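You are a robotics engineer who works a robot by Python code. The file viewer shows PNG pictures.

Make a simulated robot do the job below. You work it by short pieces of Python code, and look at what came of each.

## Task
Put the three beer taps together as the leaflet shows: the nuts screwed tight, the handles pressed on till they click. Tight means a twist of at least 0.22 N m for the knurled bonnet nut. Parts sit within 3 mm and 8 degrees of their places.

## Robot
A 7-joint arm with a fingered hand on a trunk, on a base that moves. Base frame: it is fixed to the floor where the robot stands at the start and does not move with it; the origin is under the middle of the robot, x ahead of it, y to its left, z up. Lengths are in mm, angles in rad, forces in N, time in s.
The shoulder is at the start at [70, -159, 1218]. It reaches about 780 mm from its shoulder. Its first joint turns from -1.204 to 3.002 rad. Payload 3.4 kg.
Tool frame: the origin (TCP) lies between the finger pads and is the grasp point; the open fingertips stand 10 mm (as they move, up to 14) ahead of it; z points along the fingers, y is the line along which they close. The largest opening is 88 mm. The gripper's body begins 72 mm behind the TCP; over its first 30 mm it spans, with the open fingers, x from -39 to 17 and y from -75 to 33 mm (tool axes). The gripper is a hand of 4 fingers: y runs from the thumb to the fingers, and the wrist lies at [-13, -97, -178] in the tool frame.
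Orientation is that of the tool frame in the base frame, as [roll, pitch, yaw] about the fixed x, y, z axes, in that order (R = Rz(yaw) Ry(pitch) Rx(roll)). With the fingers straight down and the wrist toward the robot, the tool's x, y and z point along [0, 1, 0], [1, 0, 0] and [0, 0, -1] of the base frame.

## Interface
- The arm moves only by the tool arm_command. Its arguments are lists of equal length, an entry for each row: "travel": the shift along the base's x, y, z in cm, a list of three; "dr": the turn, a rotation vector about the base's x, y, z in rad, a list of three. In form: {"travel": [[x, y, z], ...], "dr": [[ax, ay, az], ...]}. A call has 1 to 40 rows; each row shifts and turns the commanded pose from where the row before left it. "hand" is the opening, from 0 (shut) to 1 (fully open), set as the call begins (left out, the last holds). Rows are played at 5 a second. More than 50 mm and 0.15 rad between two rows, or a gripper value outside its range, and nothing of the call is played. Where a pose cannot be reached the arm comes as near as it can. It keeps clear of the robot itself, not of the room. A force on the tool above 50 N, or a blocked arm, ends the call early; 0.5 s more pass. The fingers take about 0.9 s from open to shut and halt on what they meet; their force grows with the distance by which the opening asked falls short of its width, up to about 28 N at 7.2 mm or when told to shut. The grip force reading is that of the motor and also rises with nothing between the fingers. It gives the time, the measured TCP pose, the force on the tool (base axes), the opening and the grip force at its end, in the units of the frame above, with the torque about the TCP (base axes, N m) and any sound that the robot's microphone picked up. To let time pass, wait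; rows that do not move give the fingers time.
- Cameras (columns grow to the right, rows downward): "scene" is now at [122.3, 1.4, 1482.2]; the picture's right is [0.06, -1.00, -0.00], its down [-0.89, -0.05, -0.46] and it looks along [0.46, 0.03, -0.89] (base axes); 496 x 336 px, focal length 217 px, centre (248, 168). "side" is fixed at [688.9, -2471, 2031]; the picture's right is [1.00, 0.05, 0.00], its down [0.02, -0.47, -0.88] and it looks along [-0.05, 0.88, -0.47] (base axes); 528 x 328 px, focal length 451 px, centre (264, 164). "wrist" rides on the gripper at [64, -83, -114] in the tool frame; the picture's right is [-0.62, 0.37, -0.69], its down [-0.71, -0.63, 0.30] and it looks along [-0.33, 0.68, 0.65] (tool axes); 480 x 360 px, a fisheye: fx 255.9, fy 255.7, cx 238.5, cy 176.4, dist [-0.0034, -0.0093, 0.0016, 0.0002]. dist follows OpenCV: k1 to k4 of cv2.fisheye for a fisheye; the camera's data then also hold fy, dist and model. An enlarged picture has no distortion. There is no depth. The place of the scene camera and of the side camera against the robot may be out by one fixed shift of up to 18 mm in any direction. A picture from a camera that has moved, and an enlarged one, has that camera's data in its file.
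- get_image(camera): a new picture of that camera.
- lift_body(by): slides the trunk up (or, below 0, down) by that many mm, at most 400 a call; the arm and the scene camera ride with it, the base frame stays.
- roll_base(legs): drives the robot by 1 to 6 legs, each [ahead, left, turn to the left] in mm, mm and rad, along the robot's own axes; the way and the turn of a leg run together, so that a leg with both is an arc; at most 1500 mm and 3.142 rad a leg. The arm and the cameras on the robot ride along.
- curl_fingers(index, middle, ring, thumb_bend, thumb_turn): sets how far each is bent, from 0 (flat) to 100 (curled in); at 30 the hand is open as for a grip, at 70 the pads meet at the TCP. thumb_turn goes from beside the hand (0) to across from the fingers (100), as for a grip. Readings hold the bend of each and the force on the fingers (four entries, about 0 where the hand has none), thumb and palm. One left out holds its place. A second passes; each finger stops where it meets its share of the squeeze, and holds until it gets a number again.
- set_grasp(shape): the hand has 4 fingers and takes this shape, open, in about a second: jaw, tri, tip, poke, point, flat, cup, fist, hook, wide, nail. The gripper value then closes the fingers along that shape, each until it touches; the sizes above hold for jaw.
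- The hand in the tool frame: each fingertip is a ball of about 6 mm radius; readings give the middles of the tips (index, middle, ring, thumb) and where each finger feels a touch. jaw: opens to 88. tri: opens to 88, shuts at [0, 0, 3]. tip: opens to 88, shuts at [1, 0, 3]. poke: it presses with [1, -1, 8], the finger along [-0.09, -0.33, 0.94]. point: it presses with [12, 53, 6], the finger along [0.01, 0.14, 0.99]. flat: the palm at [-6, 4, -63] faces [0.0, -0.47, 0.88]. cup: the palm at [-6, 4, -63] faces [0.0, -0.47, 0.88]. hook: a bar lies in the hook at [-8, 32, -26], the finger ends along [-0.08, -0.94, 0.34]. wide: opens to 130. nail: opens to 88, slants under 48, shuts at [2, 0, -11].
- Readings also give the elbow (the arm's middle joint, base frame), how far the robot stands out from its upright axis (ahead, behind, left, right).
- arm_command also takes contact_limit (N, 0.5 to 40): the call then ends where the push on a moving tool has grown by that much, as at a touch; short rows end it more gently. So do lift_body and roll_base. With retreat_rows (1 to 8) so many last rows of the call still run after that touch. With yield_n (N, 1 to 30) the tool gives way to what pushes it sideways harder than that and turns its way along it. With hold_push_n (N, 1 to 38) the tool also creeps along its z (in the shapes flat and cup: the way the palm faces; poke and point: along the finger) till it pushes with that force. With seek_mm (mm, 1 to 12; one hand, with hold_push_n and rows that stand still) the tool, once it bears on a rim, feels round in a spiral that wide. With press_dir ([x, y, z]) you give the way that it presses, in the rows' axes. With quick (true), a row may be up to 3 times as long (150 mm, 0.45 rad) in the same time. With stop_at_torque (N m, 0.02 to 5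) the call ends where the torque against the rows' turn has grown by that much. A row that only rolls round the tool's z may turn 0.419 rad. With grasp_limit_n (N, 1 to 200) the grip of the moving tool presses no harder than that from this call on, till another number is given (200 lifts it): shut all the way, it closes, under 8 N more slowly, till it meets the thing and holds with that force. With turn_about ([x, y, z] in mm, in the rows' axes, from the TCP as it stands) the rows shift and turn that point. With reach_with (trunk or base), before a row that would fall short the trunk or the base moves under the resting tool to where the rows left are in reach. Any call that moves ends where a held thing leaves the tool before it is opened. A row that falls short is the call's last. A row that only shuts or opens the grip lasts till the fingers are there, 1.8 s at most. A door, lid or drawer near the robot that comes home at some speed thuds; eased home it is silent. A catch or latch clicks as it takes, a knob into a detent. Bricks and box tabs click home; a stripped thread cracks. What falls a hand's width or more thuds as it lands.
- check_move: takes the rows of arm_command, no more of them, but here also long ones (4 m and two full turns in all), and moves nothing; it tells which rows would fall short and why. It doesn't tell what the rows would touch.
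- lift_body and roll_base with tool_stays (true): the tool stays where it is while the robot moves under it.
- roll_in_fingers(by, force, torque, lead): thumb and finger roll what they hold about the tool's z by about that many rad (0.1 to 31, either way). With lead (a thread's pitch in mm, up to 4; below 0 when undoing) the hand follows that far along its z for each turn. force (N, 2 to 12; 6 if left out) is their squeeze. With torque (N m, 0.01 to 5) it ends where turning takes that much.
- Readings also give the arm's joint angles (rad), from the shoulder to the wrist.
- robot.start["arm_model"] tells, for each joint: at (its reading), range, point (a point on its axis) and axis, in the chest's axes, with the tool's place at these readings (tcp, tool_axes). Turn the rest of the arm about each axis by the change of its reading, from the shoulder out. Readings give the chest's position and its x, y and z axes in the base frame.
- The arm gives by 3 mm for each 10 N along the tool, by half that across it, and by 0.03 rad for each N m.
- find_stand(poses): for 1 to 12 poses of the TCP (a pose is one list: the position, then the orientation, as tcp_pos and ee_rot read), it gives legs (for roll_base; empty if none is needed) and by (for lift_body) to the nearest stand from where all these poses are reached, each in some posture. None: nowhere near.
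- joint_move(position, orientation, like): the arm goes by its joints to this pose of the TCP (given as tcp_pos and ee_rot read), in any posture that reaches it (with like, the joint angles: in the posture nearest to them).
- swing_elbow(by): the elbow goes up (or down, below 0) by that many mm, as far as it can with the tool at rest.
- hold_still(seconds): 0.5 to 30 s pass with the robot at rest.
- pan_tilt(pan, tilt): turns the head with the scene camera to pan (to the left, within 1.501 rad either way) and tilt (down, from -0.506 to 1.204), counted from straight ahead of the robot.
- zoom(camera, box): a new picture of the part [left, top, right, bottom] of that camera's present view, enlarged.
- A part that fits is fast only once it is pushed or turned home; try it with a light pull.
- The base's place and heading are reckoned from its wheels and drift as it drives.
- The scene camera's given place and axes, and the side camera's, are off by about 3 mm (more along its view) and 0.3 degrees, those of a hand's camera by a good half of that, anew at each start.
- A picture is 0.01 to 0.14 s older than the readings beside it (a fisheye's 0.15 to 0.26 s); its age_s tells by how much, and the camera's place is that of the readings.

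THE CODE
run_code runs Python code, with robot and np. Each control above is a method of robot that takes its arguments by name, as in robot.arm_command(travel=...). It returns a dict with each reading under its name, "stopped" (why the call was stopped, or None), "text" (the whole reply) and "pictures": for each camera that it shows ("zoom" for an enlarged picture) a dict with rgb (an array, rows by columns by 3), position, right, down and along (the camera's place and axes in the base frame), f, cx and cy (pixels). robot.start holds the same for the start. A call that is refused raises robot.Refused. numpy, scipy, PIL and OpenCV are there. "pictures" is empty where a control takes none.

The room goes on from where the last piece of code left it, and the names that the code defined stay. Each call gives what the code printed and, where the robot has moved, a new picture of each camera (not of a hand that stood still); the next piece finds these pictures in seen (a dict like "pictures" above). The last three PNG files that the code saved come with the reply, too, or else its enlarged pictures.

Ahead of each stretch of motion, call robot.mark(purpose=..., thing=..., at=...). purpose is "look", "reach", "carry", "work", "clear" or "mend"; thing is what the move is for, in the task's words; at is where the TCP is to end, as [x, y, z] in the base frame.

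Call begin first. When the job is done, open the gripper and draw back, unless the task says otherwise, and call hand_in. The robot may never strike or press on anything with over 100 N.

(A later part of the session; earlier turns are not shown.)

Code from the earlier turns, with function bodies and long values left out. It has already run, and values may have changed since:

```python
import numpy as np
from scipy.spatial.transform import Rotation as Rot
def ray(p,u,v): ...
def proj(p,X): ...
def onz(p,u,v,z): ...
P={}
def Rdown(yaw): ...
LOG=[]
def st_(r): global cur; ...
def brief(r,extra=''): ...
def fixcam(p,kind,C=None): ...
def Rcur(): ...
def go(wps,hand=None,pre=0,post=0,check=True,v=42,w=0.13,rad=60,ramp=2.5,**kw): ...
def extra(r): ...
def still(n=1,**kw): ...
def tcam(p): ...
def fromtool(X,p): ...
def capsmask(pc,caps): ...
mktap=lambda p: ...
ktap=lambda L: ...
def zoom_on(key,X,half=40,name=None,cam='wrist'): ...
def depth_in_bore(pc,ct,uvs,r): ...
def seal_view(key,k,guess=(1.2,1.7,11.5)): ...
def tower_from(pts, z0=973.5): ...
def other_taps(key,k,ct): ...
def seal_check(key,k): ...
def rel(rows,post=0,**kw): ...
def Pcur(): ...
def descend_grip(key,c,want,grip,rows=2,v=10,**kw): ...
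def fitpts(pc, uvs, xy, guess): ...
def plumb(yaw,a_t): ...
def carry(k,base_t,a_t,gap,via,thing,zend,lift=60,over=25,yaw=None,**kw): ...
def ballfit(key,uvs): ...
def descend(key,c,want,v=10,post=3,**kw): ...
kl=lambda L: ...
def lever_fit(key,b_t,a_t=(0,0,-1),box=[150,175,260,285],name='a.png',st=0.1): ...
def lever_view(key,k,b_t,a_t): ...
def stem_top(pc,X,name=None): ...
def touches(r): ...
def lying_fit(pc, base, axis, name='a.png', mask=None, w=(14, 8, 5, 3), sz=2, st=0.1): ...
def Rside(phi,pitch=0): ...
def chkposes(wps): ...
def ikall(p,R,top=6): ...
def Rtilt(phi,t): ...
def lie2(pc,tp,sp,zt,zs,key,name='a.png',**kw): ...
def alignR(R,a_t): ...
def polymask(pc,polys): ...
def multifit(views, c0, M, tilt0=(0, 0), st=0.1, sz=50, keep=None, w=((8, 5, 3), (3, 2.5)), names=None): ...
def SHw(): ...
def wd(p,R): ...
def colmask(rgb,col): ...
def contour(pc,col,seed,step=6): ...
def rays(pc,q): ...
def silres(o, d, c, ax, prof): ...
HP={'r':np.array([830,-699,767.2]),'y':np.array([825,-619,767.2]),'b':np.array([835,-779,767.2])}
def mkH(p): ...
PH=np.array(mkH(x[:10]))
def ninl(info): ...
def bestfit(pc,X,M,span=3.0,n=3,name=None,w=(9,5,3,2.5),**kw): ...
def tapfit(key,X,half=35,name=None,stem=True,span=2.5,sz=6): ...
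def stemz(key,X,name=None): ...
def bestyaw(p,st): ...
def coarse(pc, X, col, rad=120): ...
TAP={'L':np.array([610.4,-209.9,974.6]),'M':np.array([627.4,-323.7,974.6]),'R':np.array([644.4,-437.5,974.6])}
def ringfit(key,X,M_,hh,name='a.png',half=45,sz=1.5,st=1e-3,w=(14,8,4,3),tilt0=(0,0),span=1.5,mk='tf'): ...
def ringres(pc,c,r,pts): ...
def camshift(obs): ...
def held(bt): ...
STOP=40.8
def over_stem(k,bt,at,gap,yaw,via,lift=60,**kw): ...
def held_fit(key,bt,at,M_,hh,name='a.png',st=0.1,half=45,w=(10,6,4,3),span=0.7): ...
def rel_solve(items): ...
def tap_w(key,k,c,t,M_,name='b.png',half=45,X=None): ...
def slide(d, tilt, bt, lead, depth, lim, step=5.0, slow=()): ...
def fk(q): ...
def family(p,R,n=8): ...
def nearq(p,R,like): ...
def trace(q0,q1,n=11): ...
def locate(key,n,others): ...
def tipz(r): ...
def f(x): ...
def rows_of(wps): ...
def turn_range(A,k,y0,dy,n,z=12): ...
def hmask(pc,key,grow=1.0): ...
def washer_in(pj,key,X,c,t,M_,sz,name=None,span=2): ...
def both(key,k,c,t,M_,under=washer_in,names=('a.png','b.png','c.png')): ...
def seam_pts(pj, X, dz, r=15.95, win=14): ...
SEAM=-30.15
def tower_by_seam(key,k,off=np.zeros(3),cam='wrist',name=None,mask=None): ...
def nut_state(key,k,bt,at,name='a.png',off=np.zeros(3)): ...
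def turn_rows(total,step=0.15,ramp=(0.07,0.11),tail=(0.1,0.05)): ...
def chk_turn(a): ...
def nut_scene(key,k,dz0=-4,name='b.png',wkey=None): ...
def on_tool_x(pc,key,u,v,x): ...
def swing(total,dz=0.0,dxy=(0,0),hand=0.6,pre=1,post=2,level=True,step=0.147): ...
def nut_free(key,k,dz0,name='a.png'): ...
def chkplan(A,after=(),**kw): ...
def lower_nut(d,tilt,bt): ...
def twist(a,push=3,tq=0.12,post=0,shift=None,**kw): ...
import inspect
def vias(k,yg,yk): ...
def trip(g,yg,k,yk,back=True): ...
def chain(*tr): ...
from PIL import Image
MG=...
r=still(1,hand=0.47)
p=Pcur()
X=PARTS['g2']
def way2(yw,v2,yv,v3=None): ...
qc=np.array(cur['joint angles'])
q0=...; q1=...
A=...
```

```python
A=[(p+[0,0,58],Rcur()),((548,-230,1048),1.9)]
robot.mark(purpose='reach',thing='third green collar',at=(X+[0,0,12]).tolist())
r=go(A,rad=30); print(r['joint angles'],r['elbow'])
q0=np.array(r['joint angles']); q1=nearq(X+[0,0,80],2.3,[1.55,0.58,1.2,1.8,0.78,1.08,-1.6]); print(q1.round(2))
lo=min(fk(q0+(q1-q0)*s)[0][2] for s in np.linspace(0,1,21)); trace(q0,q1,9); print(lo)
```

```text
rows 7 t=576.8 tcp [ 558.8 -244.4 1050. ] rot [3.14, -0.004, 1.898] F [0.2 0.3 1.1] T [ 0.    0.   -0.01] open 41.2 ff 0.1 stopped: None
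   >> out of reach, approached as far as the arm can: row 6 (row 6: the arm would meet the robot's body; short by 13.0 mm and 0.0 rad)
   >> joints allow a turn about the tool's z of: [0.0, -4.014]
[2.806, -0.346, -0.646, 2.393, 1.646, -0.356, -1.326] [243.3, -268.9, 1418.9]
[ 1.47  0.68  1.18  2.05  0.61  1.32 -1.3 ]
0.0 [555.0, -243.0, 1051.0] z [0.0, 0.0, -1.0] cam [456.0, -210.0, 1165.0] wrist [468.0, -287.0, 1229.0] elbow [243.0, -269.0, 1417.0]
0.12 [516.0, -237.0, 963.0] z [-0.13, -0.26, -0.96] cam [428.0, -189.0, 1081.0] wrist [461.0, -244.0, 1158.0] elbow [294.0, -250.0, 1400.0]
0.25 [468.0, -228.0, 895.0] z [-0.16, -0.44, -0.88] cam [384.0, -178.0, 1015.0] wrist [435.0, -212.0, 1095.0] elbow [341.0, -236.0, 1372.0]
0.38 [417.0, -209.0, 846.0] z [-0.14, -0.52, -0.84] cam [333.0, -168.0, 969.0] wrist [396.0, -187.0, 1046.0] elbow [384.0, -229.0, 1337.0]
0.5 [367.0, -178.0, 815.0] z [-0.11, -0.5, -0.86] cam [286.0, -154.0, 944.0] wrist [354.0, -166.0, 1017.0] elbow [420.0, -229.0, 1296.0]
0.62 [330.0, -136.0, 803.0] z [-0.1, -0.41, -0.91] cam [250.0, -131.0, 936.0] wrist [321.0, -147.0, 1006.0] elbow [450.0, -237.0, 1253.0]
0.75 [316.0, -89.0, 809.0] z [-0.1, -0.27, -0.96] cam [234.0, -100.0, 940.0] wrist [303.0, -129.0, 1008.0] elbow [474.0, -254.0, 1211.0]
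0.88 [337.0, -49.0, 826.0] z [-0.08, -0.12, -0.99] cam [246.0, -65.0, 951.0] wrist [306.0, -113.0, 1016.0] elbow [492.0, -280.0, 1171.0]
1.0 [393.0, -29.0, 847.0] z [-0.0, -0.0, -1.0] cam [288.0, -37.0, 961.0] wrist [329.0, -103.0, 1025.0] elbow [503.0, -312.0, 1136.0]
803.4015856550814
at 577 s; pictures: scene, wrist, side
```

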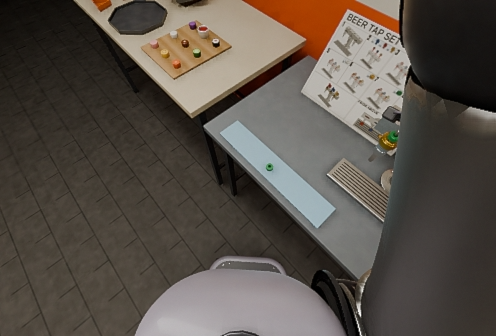

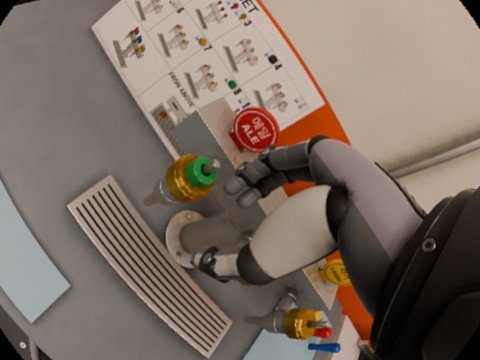

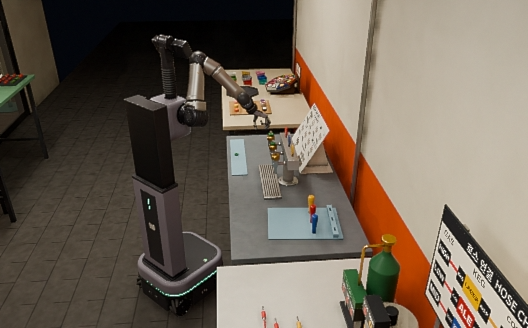

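```python
tgt=X+[0,0,92]; q1=nearq(tgt,2.3,[1.55,0.58,1.2,1.8,0.78,1.08,-1.6])
print(min(fk(q0+(q1-q0)*s)[0][2] for s in np.linspace(0,1,21)))
r=st_(robot.joint_move(position=tgt.tolist(),orientation=[float(np.pi),0.0,2.3],like=q1.tolist())); brief(r); extra(r); print(r['joint angles'],r['elbow'])
A=[(X+[0,0,32],2.3)]
print(chkplan(A),chkposes(trip('g2',2.3,'R',1.6,back=False)[1:]))
```

```text
810.3184454602224
 t=579.8 tcp [393.2 -29.4 859.6] rot [-3.139, 0.001, 2.297] F [ 0.7  0.3 -0.2] T [-0.01  0.   -0.03] open 41.2 ff 0.0 stopped: None
[1.648, 0.623, 1.033, 2.072, 0.702, 1.272, -1.203] [503.9, -298.2, 1168.8]
ok 5 rows every row is in reach
at 580 s; pictures: scene, wrist, side
```

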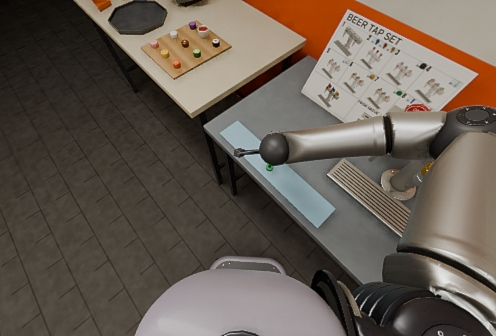

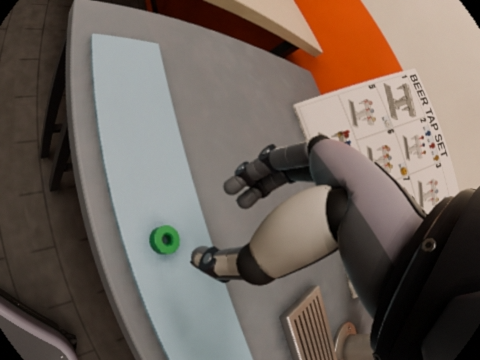

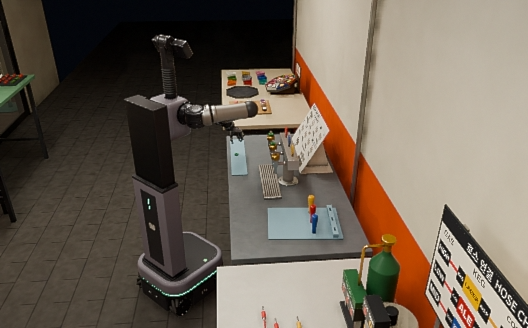

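```python
pc,c,t=ringfit('g2',X+[0,-1,0],MG,12,sz=0.5,span=2.2,half=35)
pc,c2,t=ringfit('g2',X+[0,-1,0],MG,12,sz=3,span=2.2,half=35,name=None)
t_,R_=tcam(P['g2']); print(t_,Pcur())
```

```text
g2 [396.27 -30.24 769.42] tilt [0.0, -0.0] inl 163/210 rms 0.30 scale 1.0000 tool [-2.7   1.94 92.01]
g2 [396.08 -30.24 769.74] tilt [0.0, -0.0] inl 165/210 rms 0.28 scale 1.0000 tool [-2.58  1.79 91.69]
[392.99 -29.23 861.43] [393.13 -29.34 860.21]
at 580 s; pictures: a.png
```

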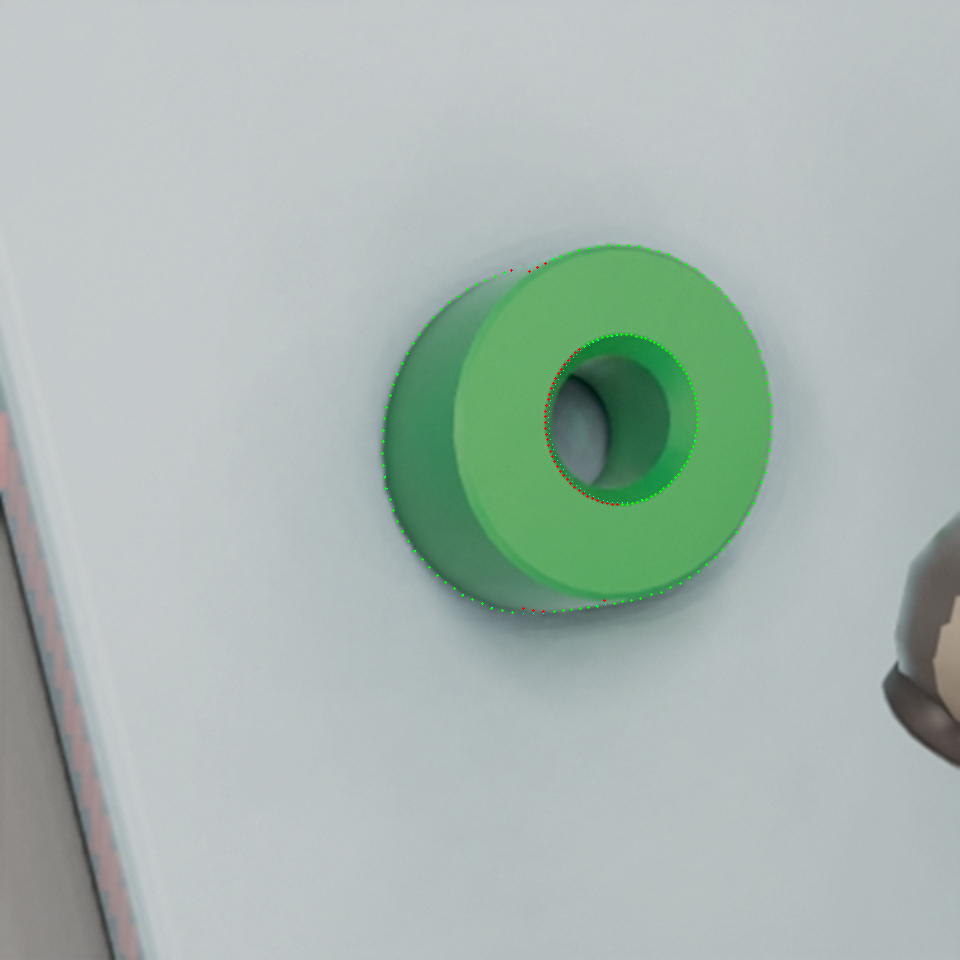

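```python
r=descend('g2',c,(1.5,1.0,12.0),post=2,v=22)
pc,c,t=ringfit('g2b',fromtool(np.array([1.5,1.0,12.0]),robot.get_image(camera='wrist')['pictures']['wrist']),MG,12,sz=2,span=1.5)
print(r['joint angles'],r['elbow'])
```

```text
[  3.53  -2.76 -80.  ] t=581.5 tcp [396.1 -31.5 777.9] rot [-3.14, 0.002, 2.298] F [-0.1  0.5  0.5] T [-0.02  0.03  0.01] open 41.2 ff 0.0 stopped: None
g2b [391.72 -29.76 766.27] tilt [0.0, -0.0] inl 167/221 rms 0.32 scale 1.0000 tool [ 3.46 -2.06 13.3 ]
[1.414, 0.578, 1.019, 1.902, 0.499, 1.204, -1.157] [492.3, -293.6, 1114.6]
at 582 s; pictures: scene, wrist, side, a.png
```

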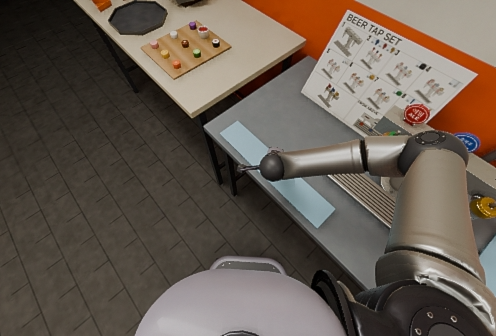

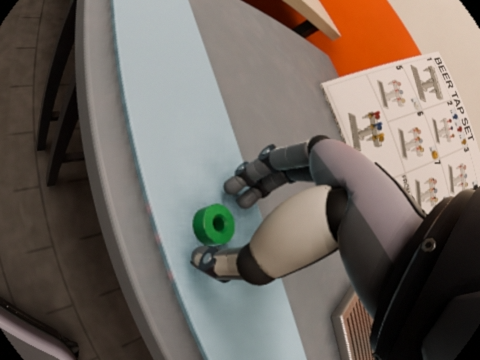

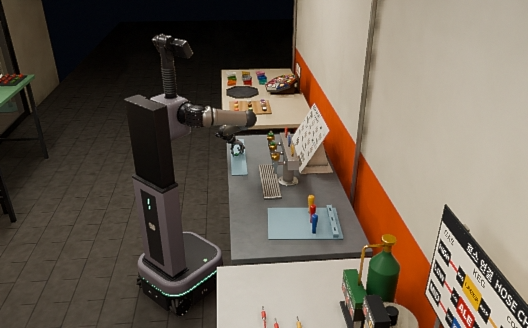

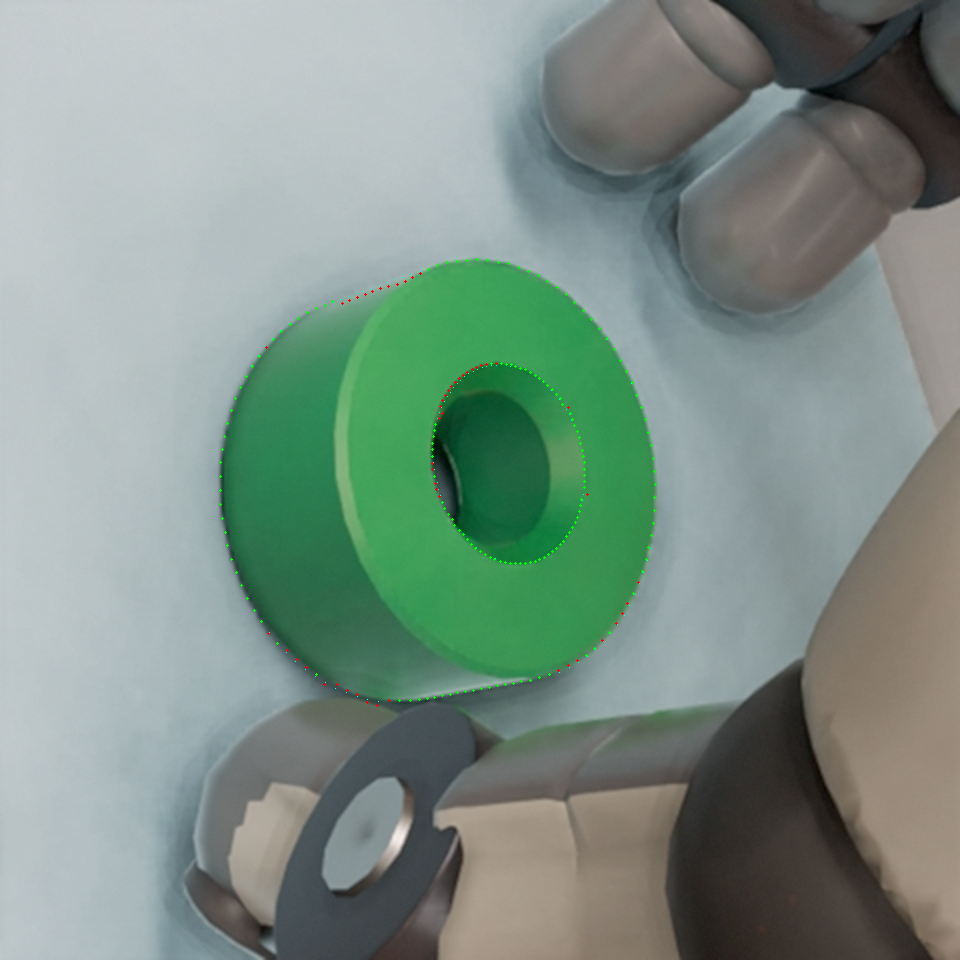

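```python
sh=Rcur().apply([1.7,-2.8,1.0])
r=st_(robot.arm_command(travel=[(sh/10).tolist(),[0,0,0]],dr=[[0,0,0]]*2,hand=0.0,grasp_limit_n=6)); brief(r); extra(r); print(r['finger forces'])
pc,c,t,bt,at=held_fit('hg2',np.array([2.0,1.0,12.0]),np.array([0,0,-1.]),MG,12)
print(bt,at)
k='R'; p=Pcur()
for yk in (1.2,1.4,1.6):
    Rg=Rot.from_matrix(Rdown(yk)); h=TAP[k]+[0,0,STOP+8]-Rg.apply(bt)
    A=[(p+[0,0,70],Rcur()),((545,-150,1040),(2.3+yk)/2+0.1),((612,-255,1068),yk+0.2),((635,-385,1068),yk),(h+[0,0,24],Rg),(h,Rg)]
    print(yk,chkplan(A,rad=60,ramp=4),chkposes(A+[(h-[0,0,38],Rg),(h+[0,0,30],Rg)])[:150])
```

```text
t=582.5 tcp [393.6 -32.8 779.7] rot [-3.14, 0.002, 2.298] F [ 0.1  0.  -0.1] T [0.   0.02 0.  ] open 22.0 ff 0.0 stopped: None
   >> touch: [[6.2, 11.0, 2.5], -, -, [1.7, -12.2, 3.3]]
   >> joints allow a turn about the tool's z of: [5.236, -4.014]
[0.9, 0.0, 0.1, 0.1, 0.9, 0.0]
hg2 [391.05 -30.97 768.83] tilt [-0.008, -0.014] inl 149/223 rms 0.31 scale 1.0000 tool [ 2.32  0.71 11.13]
[ 2.32  0.71 11.13] [ 0.01 -0.01 -1.  ]
1.2 ok 21 rows every row is in reach
1.4 ok 21 rows every row is in reach
1.6 ok 21 rows every row is in reach
at 583 s; pictures: scene, wrist, side, a.png
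```

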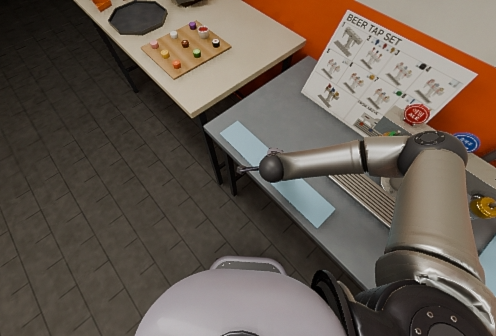

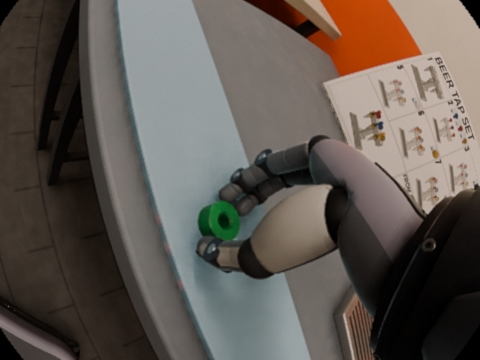

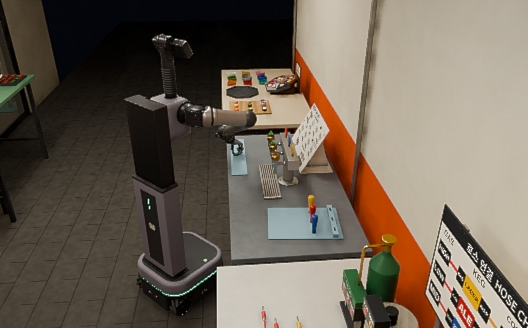

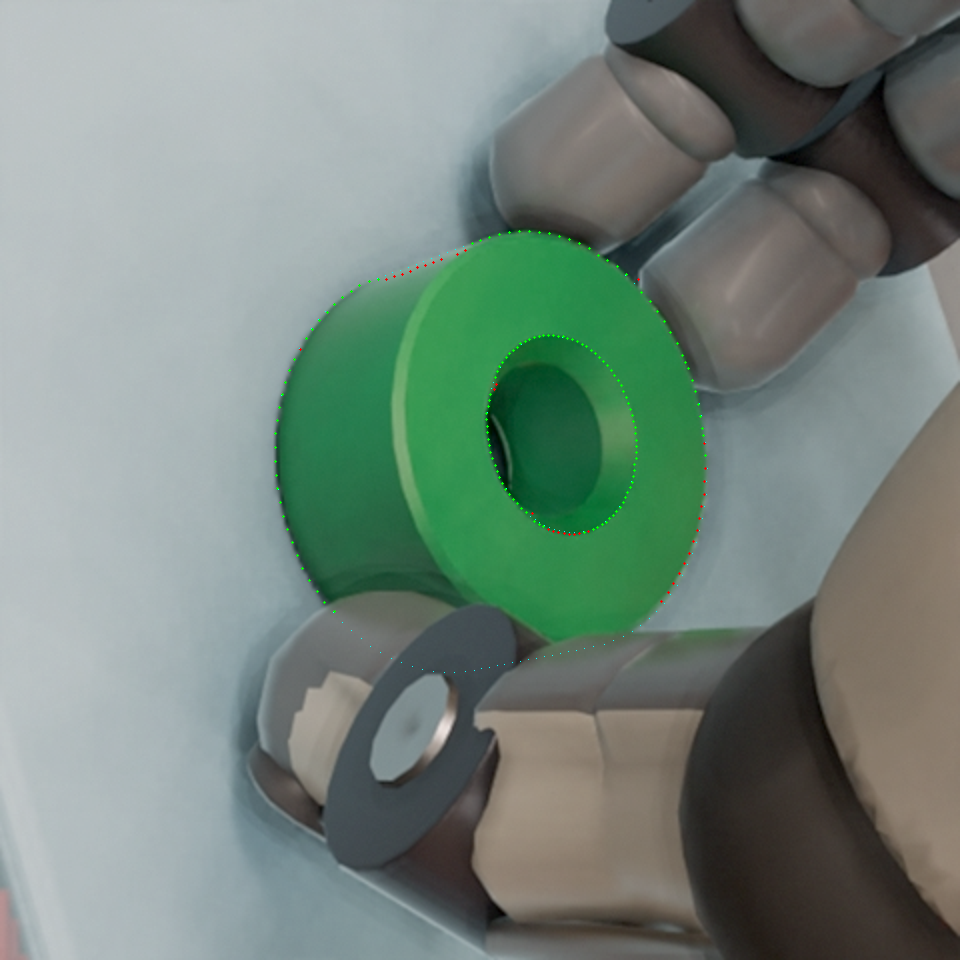

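```python
r=still(2); ff=r['finger forces']; print(ff)
assert ff[0]>1 and ff[1]>1 and ff[4]>3.5
pc,c,t,bt,at=held_fit('hg2',bt,at,MG,12,name=None); p=Pcur()
yk=1.4; Rg=Rot.from_matrix(Rdown(yk)); h=TAP[k]+[0,0,STOP+9]-Rg.apply(bt)
A=[(p+[0,0,70],Rcur()),((545,-150,1040),(2.3+yk)/2+0.1),((612,-255,1068),yk+0.2),((635,-385,1068),yk),(h+[0,0,24],Rg),(h,Rg)]
robot.mark(purpose='carry',thing='green collar for the right tap',at=(TAP[k]+[0,0,25]).tolist())
r=go(A,rad=60,ramp=4,post=3); print(r['joint angles'],r['elbow'],r['finger forces'])
pc,c,t,bt,at=held_fit('hg2b',bt,at,MG,12)
ct=tower_by_seam('hg2b',k,name='b.png'); d=ct-c; print('d',d,t)
```

```text
t=583.6 tcp [393.6 -32.7 779.8] rot [-3.14, 0.002, 2.298] F [ 0.3  0.  -0.2] T [-0.01  0.    0.01] open 18.0 ff 4.5 stopped: None
   >> mean force: [0.27, -0.06, -0.07]
   >> touch: [[5.6, 11.0, 3.1], [-5.7, 10.3, 3.3], -, [0.5, -11.8, 4.0]]
   >> joints allow a turn about the tool's z of: [5.236, -4.014]
[2.4, 1.8, 0.0, 0.0, 3.8, 0.1]
hg2 [390.43 -29.92 769.53] tilt [-0.02, 0.011] inl 139/224 rms 0.30 scale 1.0000 tool [ 3.58  0.86 10.43]
rows 24 t=589.1 tcp [ 642.9 -440.5 1033. ] rot [3.141, 0.002, 1.402] F [ 0.1 -0.4  0. ] T [-0.02  0.01 -0.02] open 17.2 ff 5.9 stopped: None
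   >> mean force: [-0.06, -0.02, -0.05]
   >> touch: [[6.7, 11.7, 2.8], [-6.3, 10.1, 3.2], -, [0.7, -10.9, 2.8]]
   >> joints allow a turn about the tool's z of: [1.396, -0.698]
[2.119, 2.169, 1.407, 2.217, 0.915, 1.672, -2.147] [375.2, -642.1, 1097.6] [3.9, 1.5, 0.0, 0.0, 5.5, 0.1]
hg2b [ 645.4  -437.89 1021.92] tilt [-0.009, 0.001] inl 135/223 rms 0.31 scale 1.0000 tool [ 2.92  2.87 12.25]
seam [ 645.79 -439.26  973.86] [ -0.2  -0.  181.7] ['M 18/58', 'R 51/59']
d [  0.39  -1.36 -48.07] [-0.01  0.  ]
at 589 s; pictures: scene, wrist, side, a.png, b.png
```

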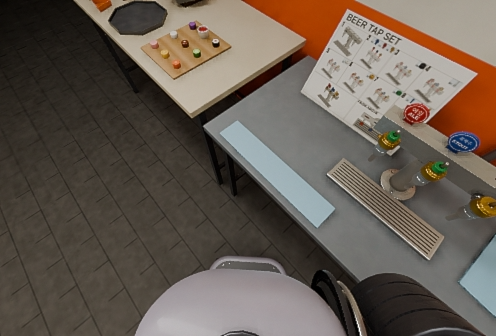

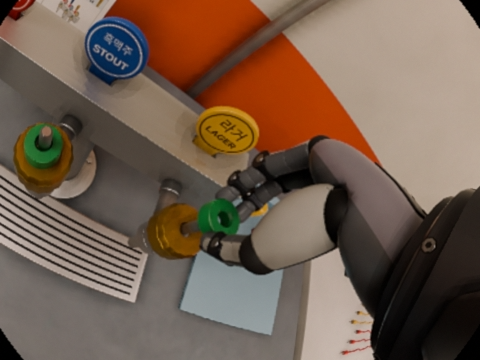

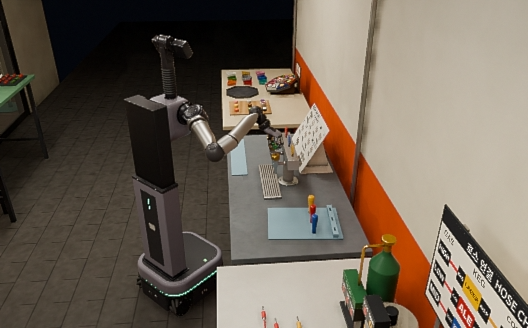

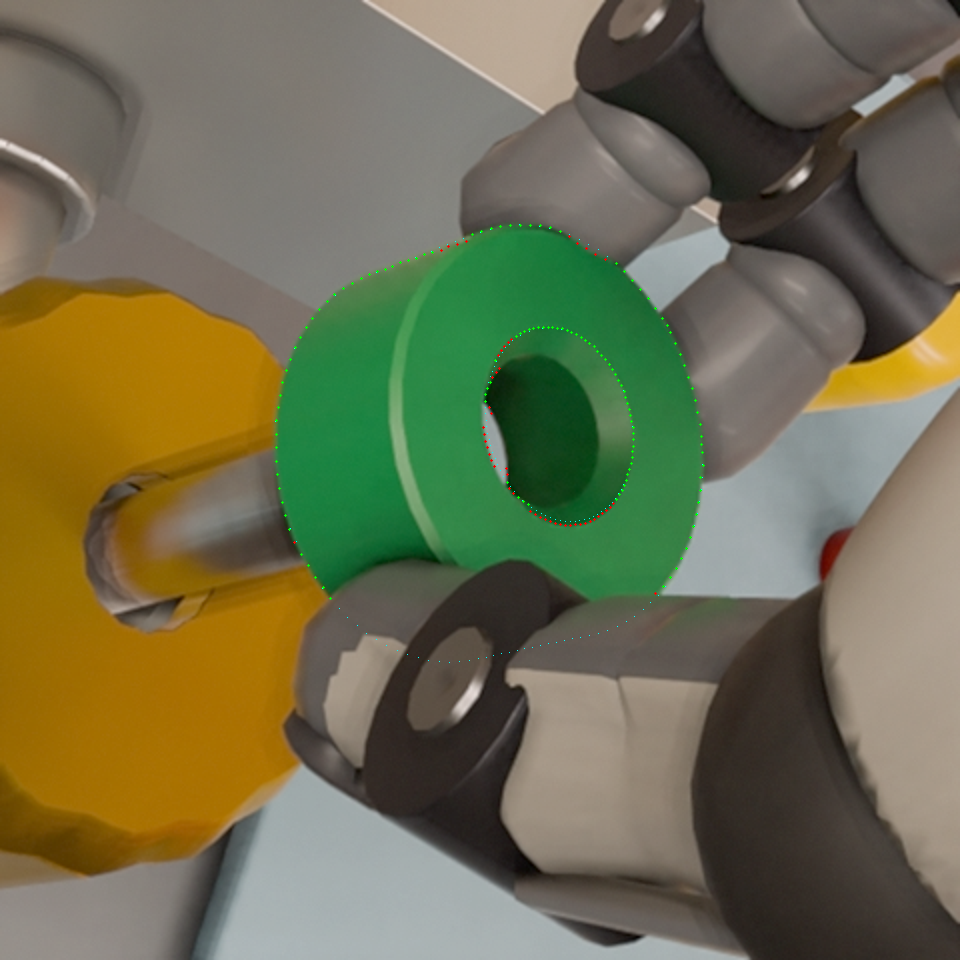

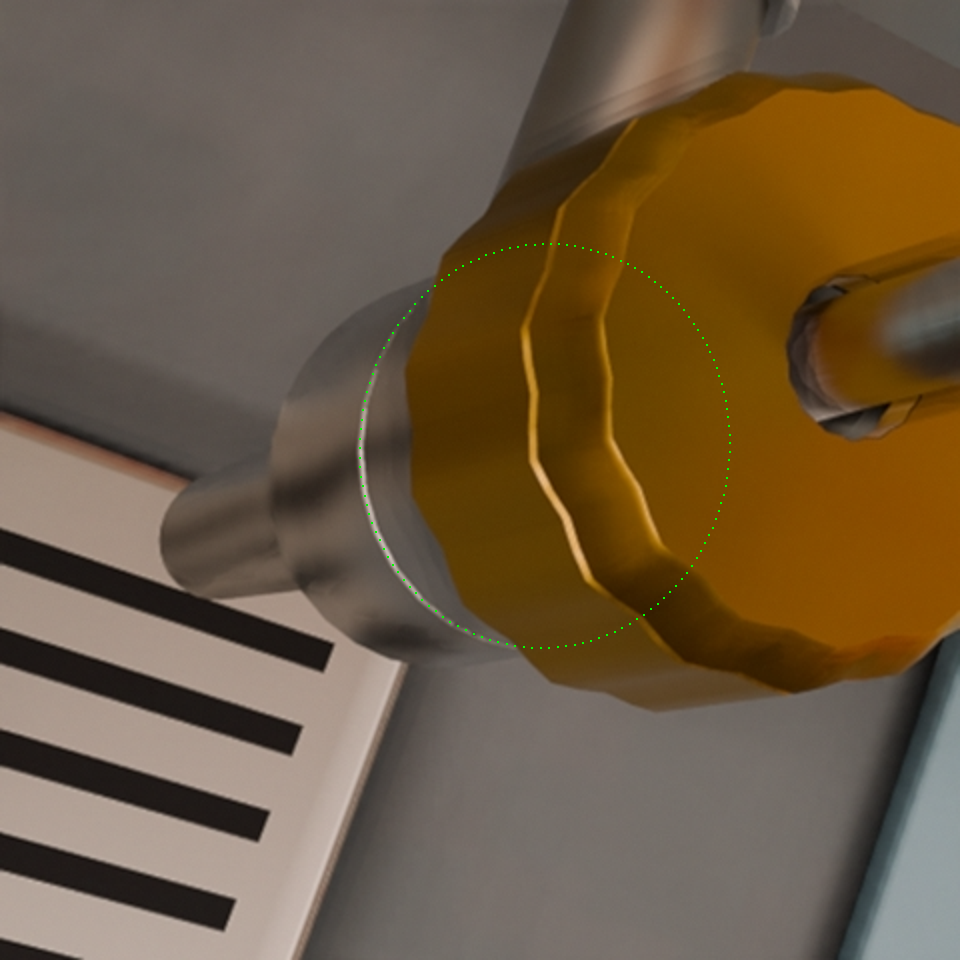

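```python
pj,cj,_=ringfit('x_cM',TAP['M']+[0,0,13.2],MG,12,name='a.png',sz=0.5,half=35,span=2.2)
pR=P['hg2bmR']
obs=[(ray(pR,*proj(pR,ct+[0,0,SEAM])),TAP['R']+[0,0,SEAM]),(ray(pj,*proj(pj,cj+[0,0,8])),TAP['M']+[0,0,21.2])]
dsh,e=camshift(obs); print(dsh,e,'tap R',TAP['R']+dsh,'d',TAP['R']+dsh-c)
```

```text
x_cM [ 627.2  -324.62  988.98] tilt [0.0, -0.0] inl 146/205 rms 0.36 scale 1.0000 tool [111.6  -34.13  44.93]
[ 0.18 -0.92  1.33] 0.40310655723640565 tap R [ 644.58 -438.42  975.93] d [ -0.81  -0.53 -45.99]
at 589 s; pictures: a.png
```

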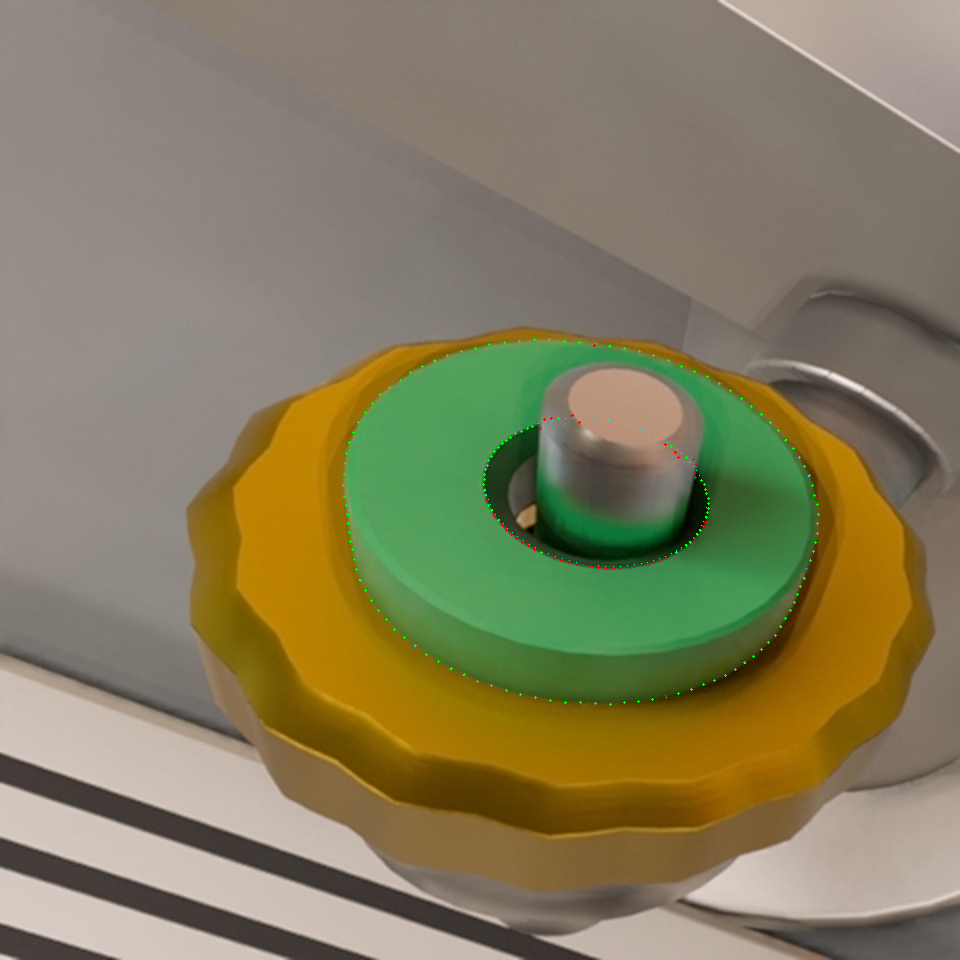

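```python
d=np.array([-0.2,-1.0,-47.0])
r=slide(d,t*0.7,bt,4.0,33.0,2.5,step=5.0,slow=(3,3,3))
print(r['finger forces'])
pc,c,t,bt2,at2=held_fit('hg2c',bt,at,MG,12)
ct=tower_by_seam('hg2c',k); print('collar-tap',c-ct,t)
```

```text
t=592.0 tcp [ 642.3 -442.3  999.4] rot [3.137, -0.007, 1.404] F [0.2 0.4 0. ] T [ 0.04 -0.02 -0.02] open 17.8 ff 7.0 stopped: stopped in row 10: the force on the tool changed by as much as was asked; the commanded pose now lies on the row's line, as far along as the tool got
   >> touch: [[6.5, 12.1, 2.8], [-6.0, 9.8, 2.4], -, [0.8, -11.4, 2.8]]
   >> joints allow a turn about the tool's z of: [1.571, -0.698]
   >> stopped in row 10: the force on the tool changed by as much as was asked; the commanded pose now lies on the row's line, as far along as the tool got
went down 33.6 of 37.0
[3.9, 1.6, 0.0, 0.0, 5.5, 0.0]
hg2c [ 645.17 -439.07  988.51] tilt [-0.01, -0.008] inl 117/223 rms 0.33 scale 1.0000 tool [ 3.2   2.5  11.44]
seam [ 643.59 -437.94  979.83] [ -0.2  -0.  159.7] ['M 13/59', 'R 43/48']
collar-tap [ 1.57 -1.13  8.68] [-0.01 -0.01]
at 592 s; pictures: scene, wrist, side, a.png
```

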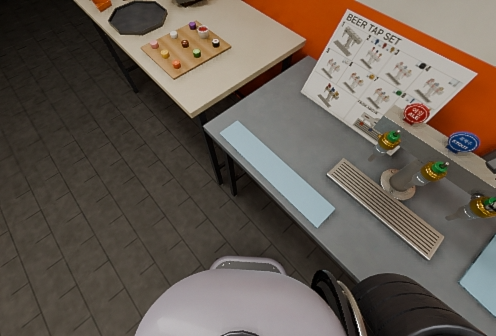

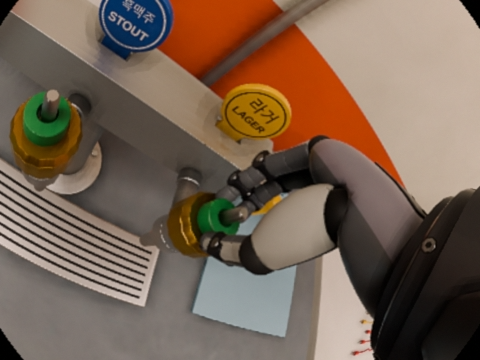

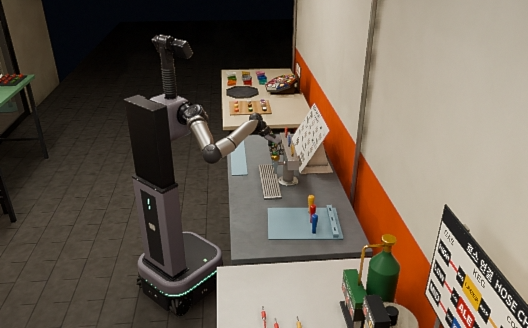

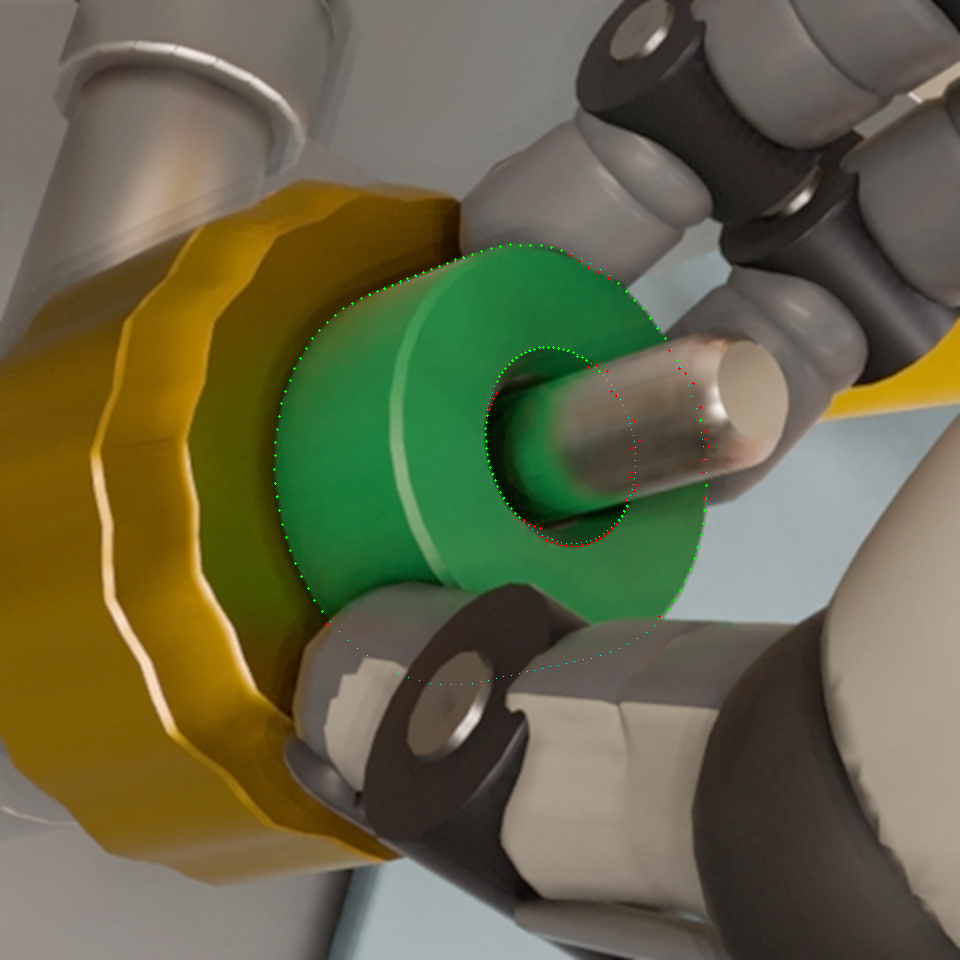

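```python
robot.mark(purpose='clear',thing='green collar of the right tap',at=(Pcur()+[0,0,60]).tolist())
r=still(1,hand=0.55); print(r['joint angles'],r['elbow'])
pc=zoom_on('cR',TAP['R']+[0,0,22],45,name='a.png')
import types
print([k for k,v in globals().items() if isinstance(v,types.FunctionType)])
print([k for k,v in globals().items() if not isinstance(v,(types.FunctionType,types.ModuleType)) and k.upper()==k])
print(HP,PH)
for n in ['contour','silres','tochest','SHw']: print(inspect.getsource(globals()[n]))
print(r['stands out'],r['robot x, y, heading'])
```

```text
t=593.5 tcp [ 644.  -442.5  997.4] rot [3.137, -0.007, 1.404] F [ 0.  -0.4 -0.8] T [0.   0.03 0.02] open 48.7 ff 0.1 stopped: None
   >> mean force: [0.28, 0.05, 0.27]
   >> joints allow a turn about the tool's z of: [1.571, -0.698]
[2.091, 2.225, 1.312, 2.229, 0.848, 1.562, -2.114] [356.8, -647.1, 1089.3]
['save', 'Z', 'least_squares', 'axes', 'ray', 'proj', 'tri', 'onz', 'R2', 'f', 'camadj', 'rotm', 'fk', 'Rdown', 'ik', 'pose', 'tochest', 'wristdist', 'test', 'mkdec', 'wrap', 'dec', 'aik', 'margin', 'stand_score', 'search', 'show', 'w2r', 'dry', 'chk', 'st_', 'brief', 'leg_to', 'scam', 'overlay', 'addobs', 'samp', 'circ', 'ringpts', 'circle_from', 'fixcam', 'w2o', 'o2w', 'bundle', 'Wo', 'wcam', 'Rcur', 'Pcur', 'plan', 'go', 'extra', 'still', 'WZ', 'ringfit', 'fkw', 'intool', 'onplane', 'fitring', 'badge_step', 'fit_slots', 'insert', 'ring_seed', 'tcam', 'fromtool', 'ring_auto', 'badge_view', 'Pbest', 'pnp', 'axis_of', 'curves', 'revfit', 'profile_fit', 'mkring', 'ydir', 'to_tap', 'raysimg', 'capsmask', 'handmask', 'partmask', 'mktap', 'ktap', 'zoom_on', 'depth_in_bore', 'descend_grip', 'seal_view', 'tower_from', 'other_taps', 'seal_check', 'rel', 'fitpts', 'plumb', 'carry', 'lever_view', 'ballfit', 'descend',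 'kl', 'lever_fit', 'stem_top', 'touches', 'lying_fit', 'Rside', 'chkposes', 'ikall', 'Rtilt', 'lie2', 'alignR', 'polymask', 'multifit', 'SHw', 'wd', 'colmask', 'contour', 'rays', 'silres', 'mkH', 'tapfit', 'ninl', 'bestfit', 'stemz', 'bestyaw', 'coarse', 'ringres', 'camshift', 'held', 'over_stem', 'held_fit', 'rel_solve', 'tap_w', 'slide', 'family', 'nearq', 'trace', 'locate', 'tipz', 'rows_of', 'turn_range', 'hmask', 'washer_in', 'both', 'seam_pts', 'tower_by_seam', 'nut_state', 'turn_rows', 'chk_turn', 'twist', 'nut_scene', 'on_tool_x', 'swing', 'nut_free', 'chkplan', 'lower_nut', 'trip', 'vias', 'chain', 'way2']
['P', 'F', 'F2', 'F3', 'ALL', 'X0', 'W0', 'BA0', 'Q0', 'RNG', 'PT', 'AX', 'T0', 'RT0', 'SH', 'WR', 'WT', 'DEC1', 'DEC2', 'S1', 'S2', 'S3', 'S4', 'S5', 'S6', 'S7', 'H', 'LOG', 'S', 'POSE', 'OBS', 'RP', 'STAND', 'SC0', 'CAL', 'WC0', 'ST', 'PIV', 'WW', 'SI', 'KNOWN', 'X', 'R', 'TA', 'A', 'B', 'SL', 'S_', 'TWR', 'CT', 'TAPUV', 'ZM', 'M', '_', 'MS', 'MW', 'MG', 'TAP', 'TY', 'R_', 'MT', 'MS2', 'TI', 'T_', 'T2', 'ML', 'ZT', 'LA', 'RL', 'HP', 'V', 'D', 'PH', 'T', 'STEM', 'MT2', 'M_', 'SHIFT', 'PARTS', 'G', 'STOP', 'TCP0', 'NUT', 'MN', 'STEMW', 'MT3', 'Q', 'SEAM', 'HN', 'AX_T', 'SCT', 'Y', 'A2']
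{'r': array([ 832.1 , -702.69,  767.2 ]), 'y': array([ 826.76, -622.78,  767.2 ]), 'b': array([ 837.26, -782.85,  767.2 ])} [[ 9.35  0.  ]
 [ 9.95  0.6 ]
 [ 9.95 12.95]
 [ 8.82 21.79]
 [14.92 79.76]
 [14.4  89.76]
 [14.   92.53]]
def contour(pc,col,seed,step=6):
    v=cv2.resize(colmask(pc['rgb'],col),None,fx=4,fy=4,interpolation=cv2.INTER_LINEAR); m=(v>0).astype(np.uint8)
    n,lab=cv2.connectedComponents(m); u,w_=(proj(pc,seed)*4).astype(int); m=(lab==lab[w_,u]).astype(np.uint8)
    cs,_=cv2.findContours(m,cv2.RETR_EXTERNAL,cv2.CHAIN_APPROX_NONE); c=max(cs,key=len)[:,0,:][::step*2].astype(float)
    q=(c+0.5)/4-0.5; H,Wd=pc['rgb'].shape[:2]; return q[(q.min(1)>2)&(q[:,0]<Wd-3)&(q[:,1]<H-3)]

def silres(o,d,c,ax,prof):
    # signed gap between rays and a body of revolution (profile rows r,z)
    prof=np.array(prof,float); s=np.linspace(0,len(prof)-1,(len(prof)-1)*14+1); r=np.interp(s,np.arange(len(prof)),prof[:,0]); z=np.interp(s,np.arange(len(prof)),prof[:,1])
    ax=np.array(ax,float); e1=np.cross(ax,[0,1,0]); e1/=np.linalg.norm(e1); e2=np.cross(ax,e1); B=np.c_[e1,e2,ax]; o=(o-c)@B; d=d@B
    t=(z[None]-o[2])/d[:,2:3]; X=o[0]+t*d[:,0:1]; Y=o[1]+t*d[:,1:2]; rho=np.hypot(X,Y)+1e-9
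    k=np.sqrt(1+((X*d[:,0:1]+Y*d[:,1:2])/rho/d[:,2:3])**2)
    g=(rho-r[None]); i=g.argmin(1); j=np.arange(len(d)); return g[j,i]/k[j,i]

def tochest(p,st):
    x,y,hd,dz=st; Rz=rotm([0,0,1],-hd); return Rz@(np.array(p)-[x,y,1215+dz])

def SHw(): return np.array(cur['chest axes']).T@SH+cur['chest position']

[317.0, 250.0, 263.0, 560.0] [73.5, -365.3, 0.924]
at 594 s; pictures: scene, wrist, side, a.png
```

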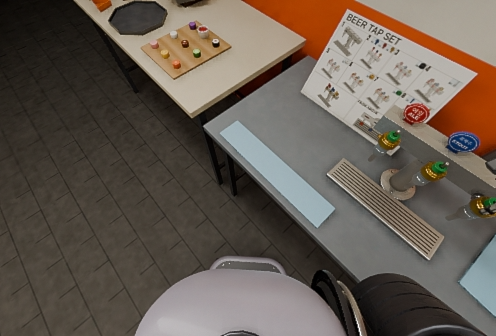

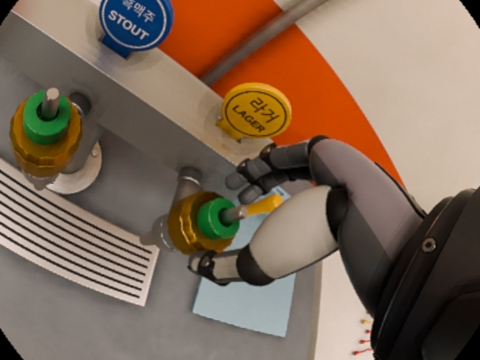

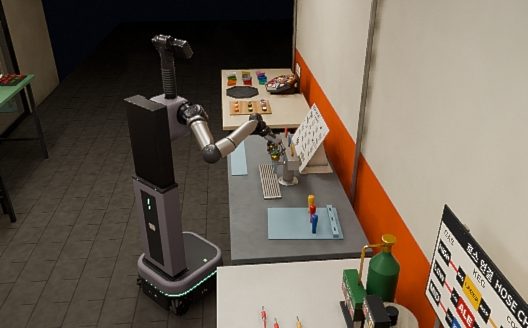

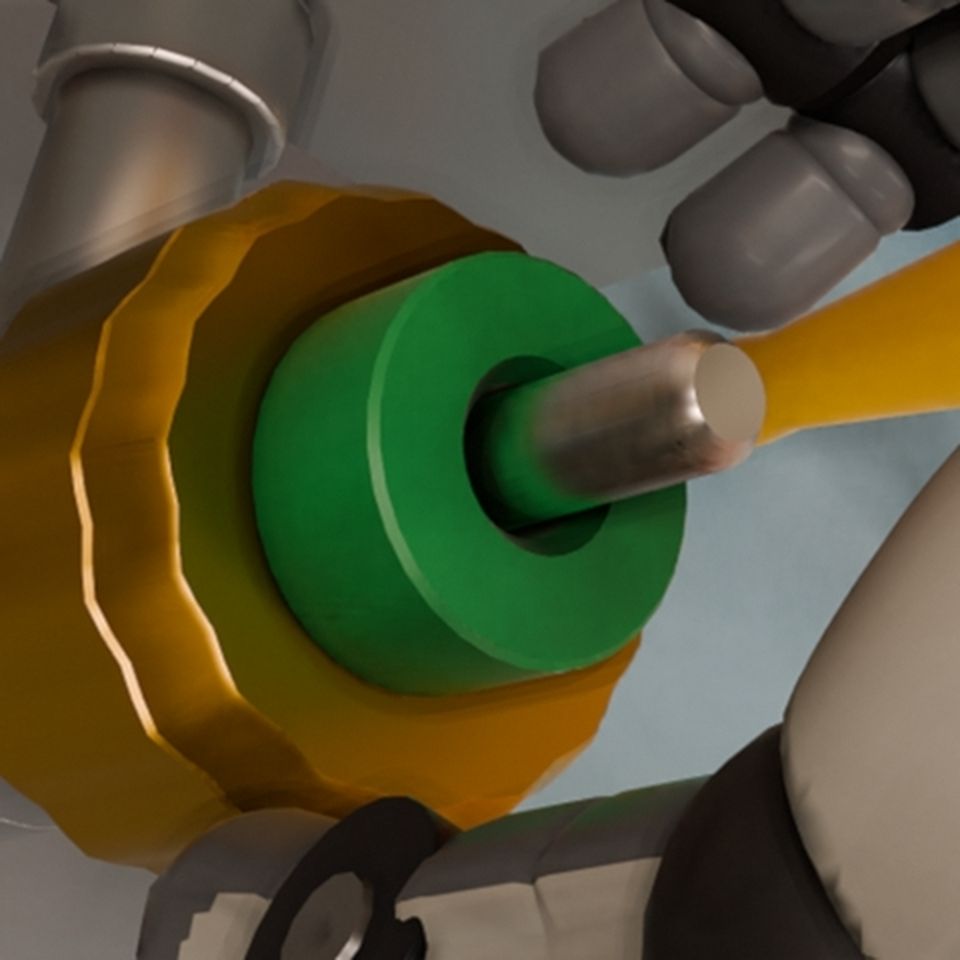

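```python
seen_=[]
for l in LOG:
    try:
        b=l['robot x, y, heading']; 
        if not seen_ or np.abs(np.array(b)-seen_[-1]).max()>3: seen_.append(np.array(b)); print(l['time_s'],b,l['trunk travel left (down, up)'],l['stands out'],l.get('stopped'))
    except Exception as e: pass
z=robot.zoom(camera='side',box=[120,150,380,328])['pictures']['zoom']; Image.fromarray(z['rgb']).resize((1000,int(1000*z['rgb'].shape[0]/z['rgb'].shape[1]))).save('a.png')
ps=robot.get_image(camera='scene')['pictures']['scene']; ps=fixcam(ps,'sc')
for uv in [(204,125),(270,196),(330,256),(360,284)]: print(onz(ps,*uv,764.5) if True else '')
```

```text
0.9 [-2.7, 0.6, 0.002] [-840.0, 0.0] [392.0, 225.0, 222.0, 581.0] None
10.5 [193.6, -614.8, 0.87] [-842.0, -2.0] [395.0, 229.0, 255.0, 716.0] None
210.3 [73.6, -365.5, 0.924] [-842.0, -2.0] [542.0, 250.0, 263.0, 261.0] None
[295.48 259.22 764.5 ]
[ 336.17 -111.42  764.5 ]
[ 371.73 -350.93  764.5 ]
[ 390.1  -447.42  764.5 ]
at 594 s; pictures: a.png
```

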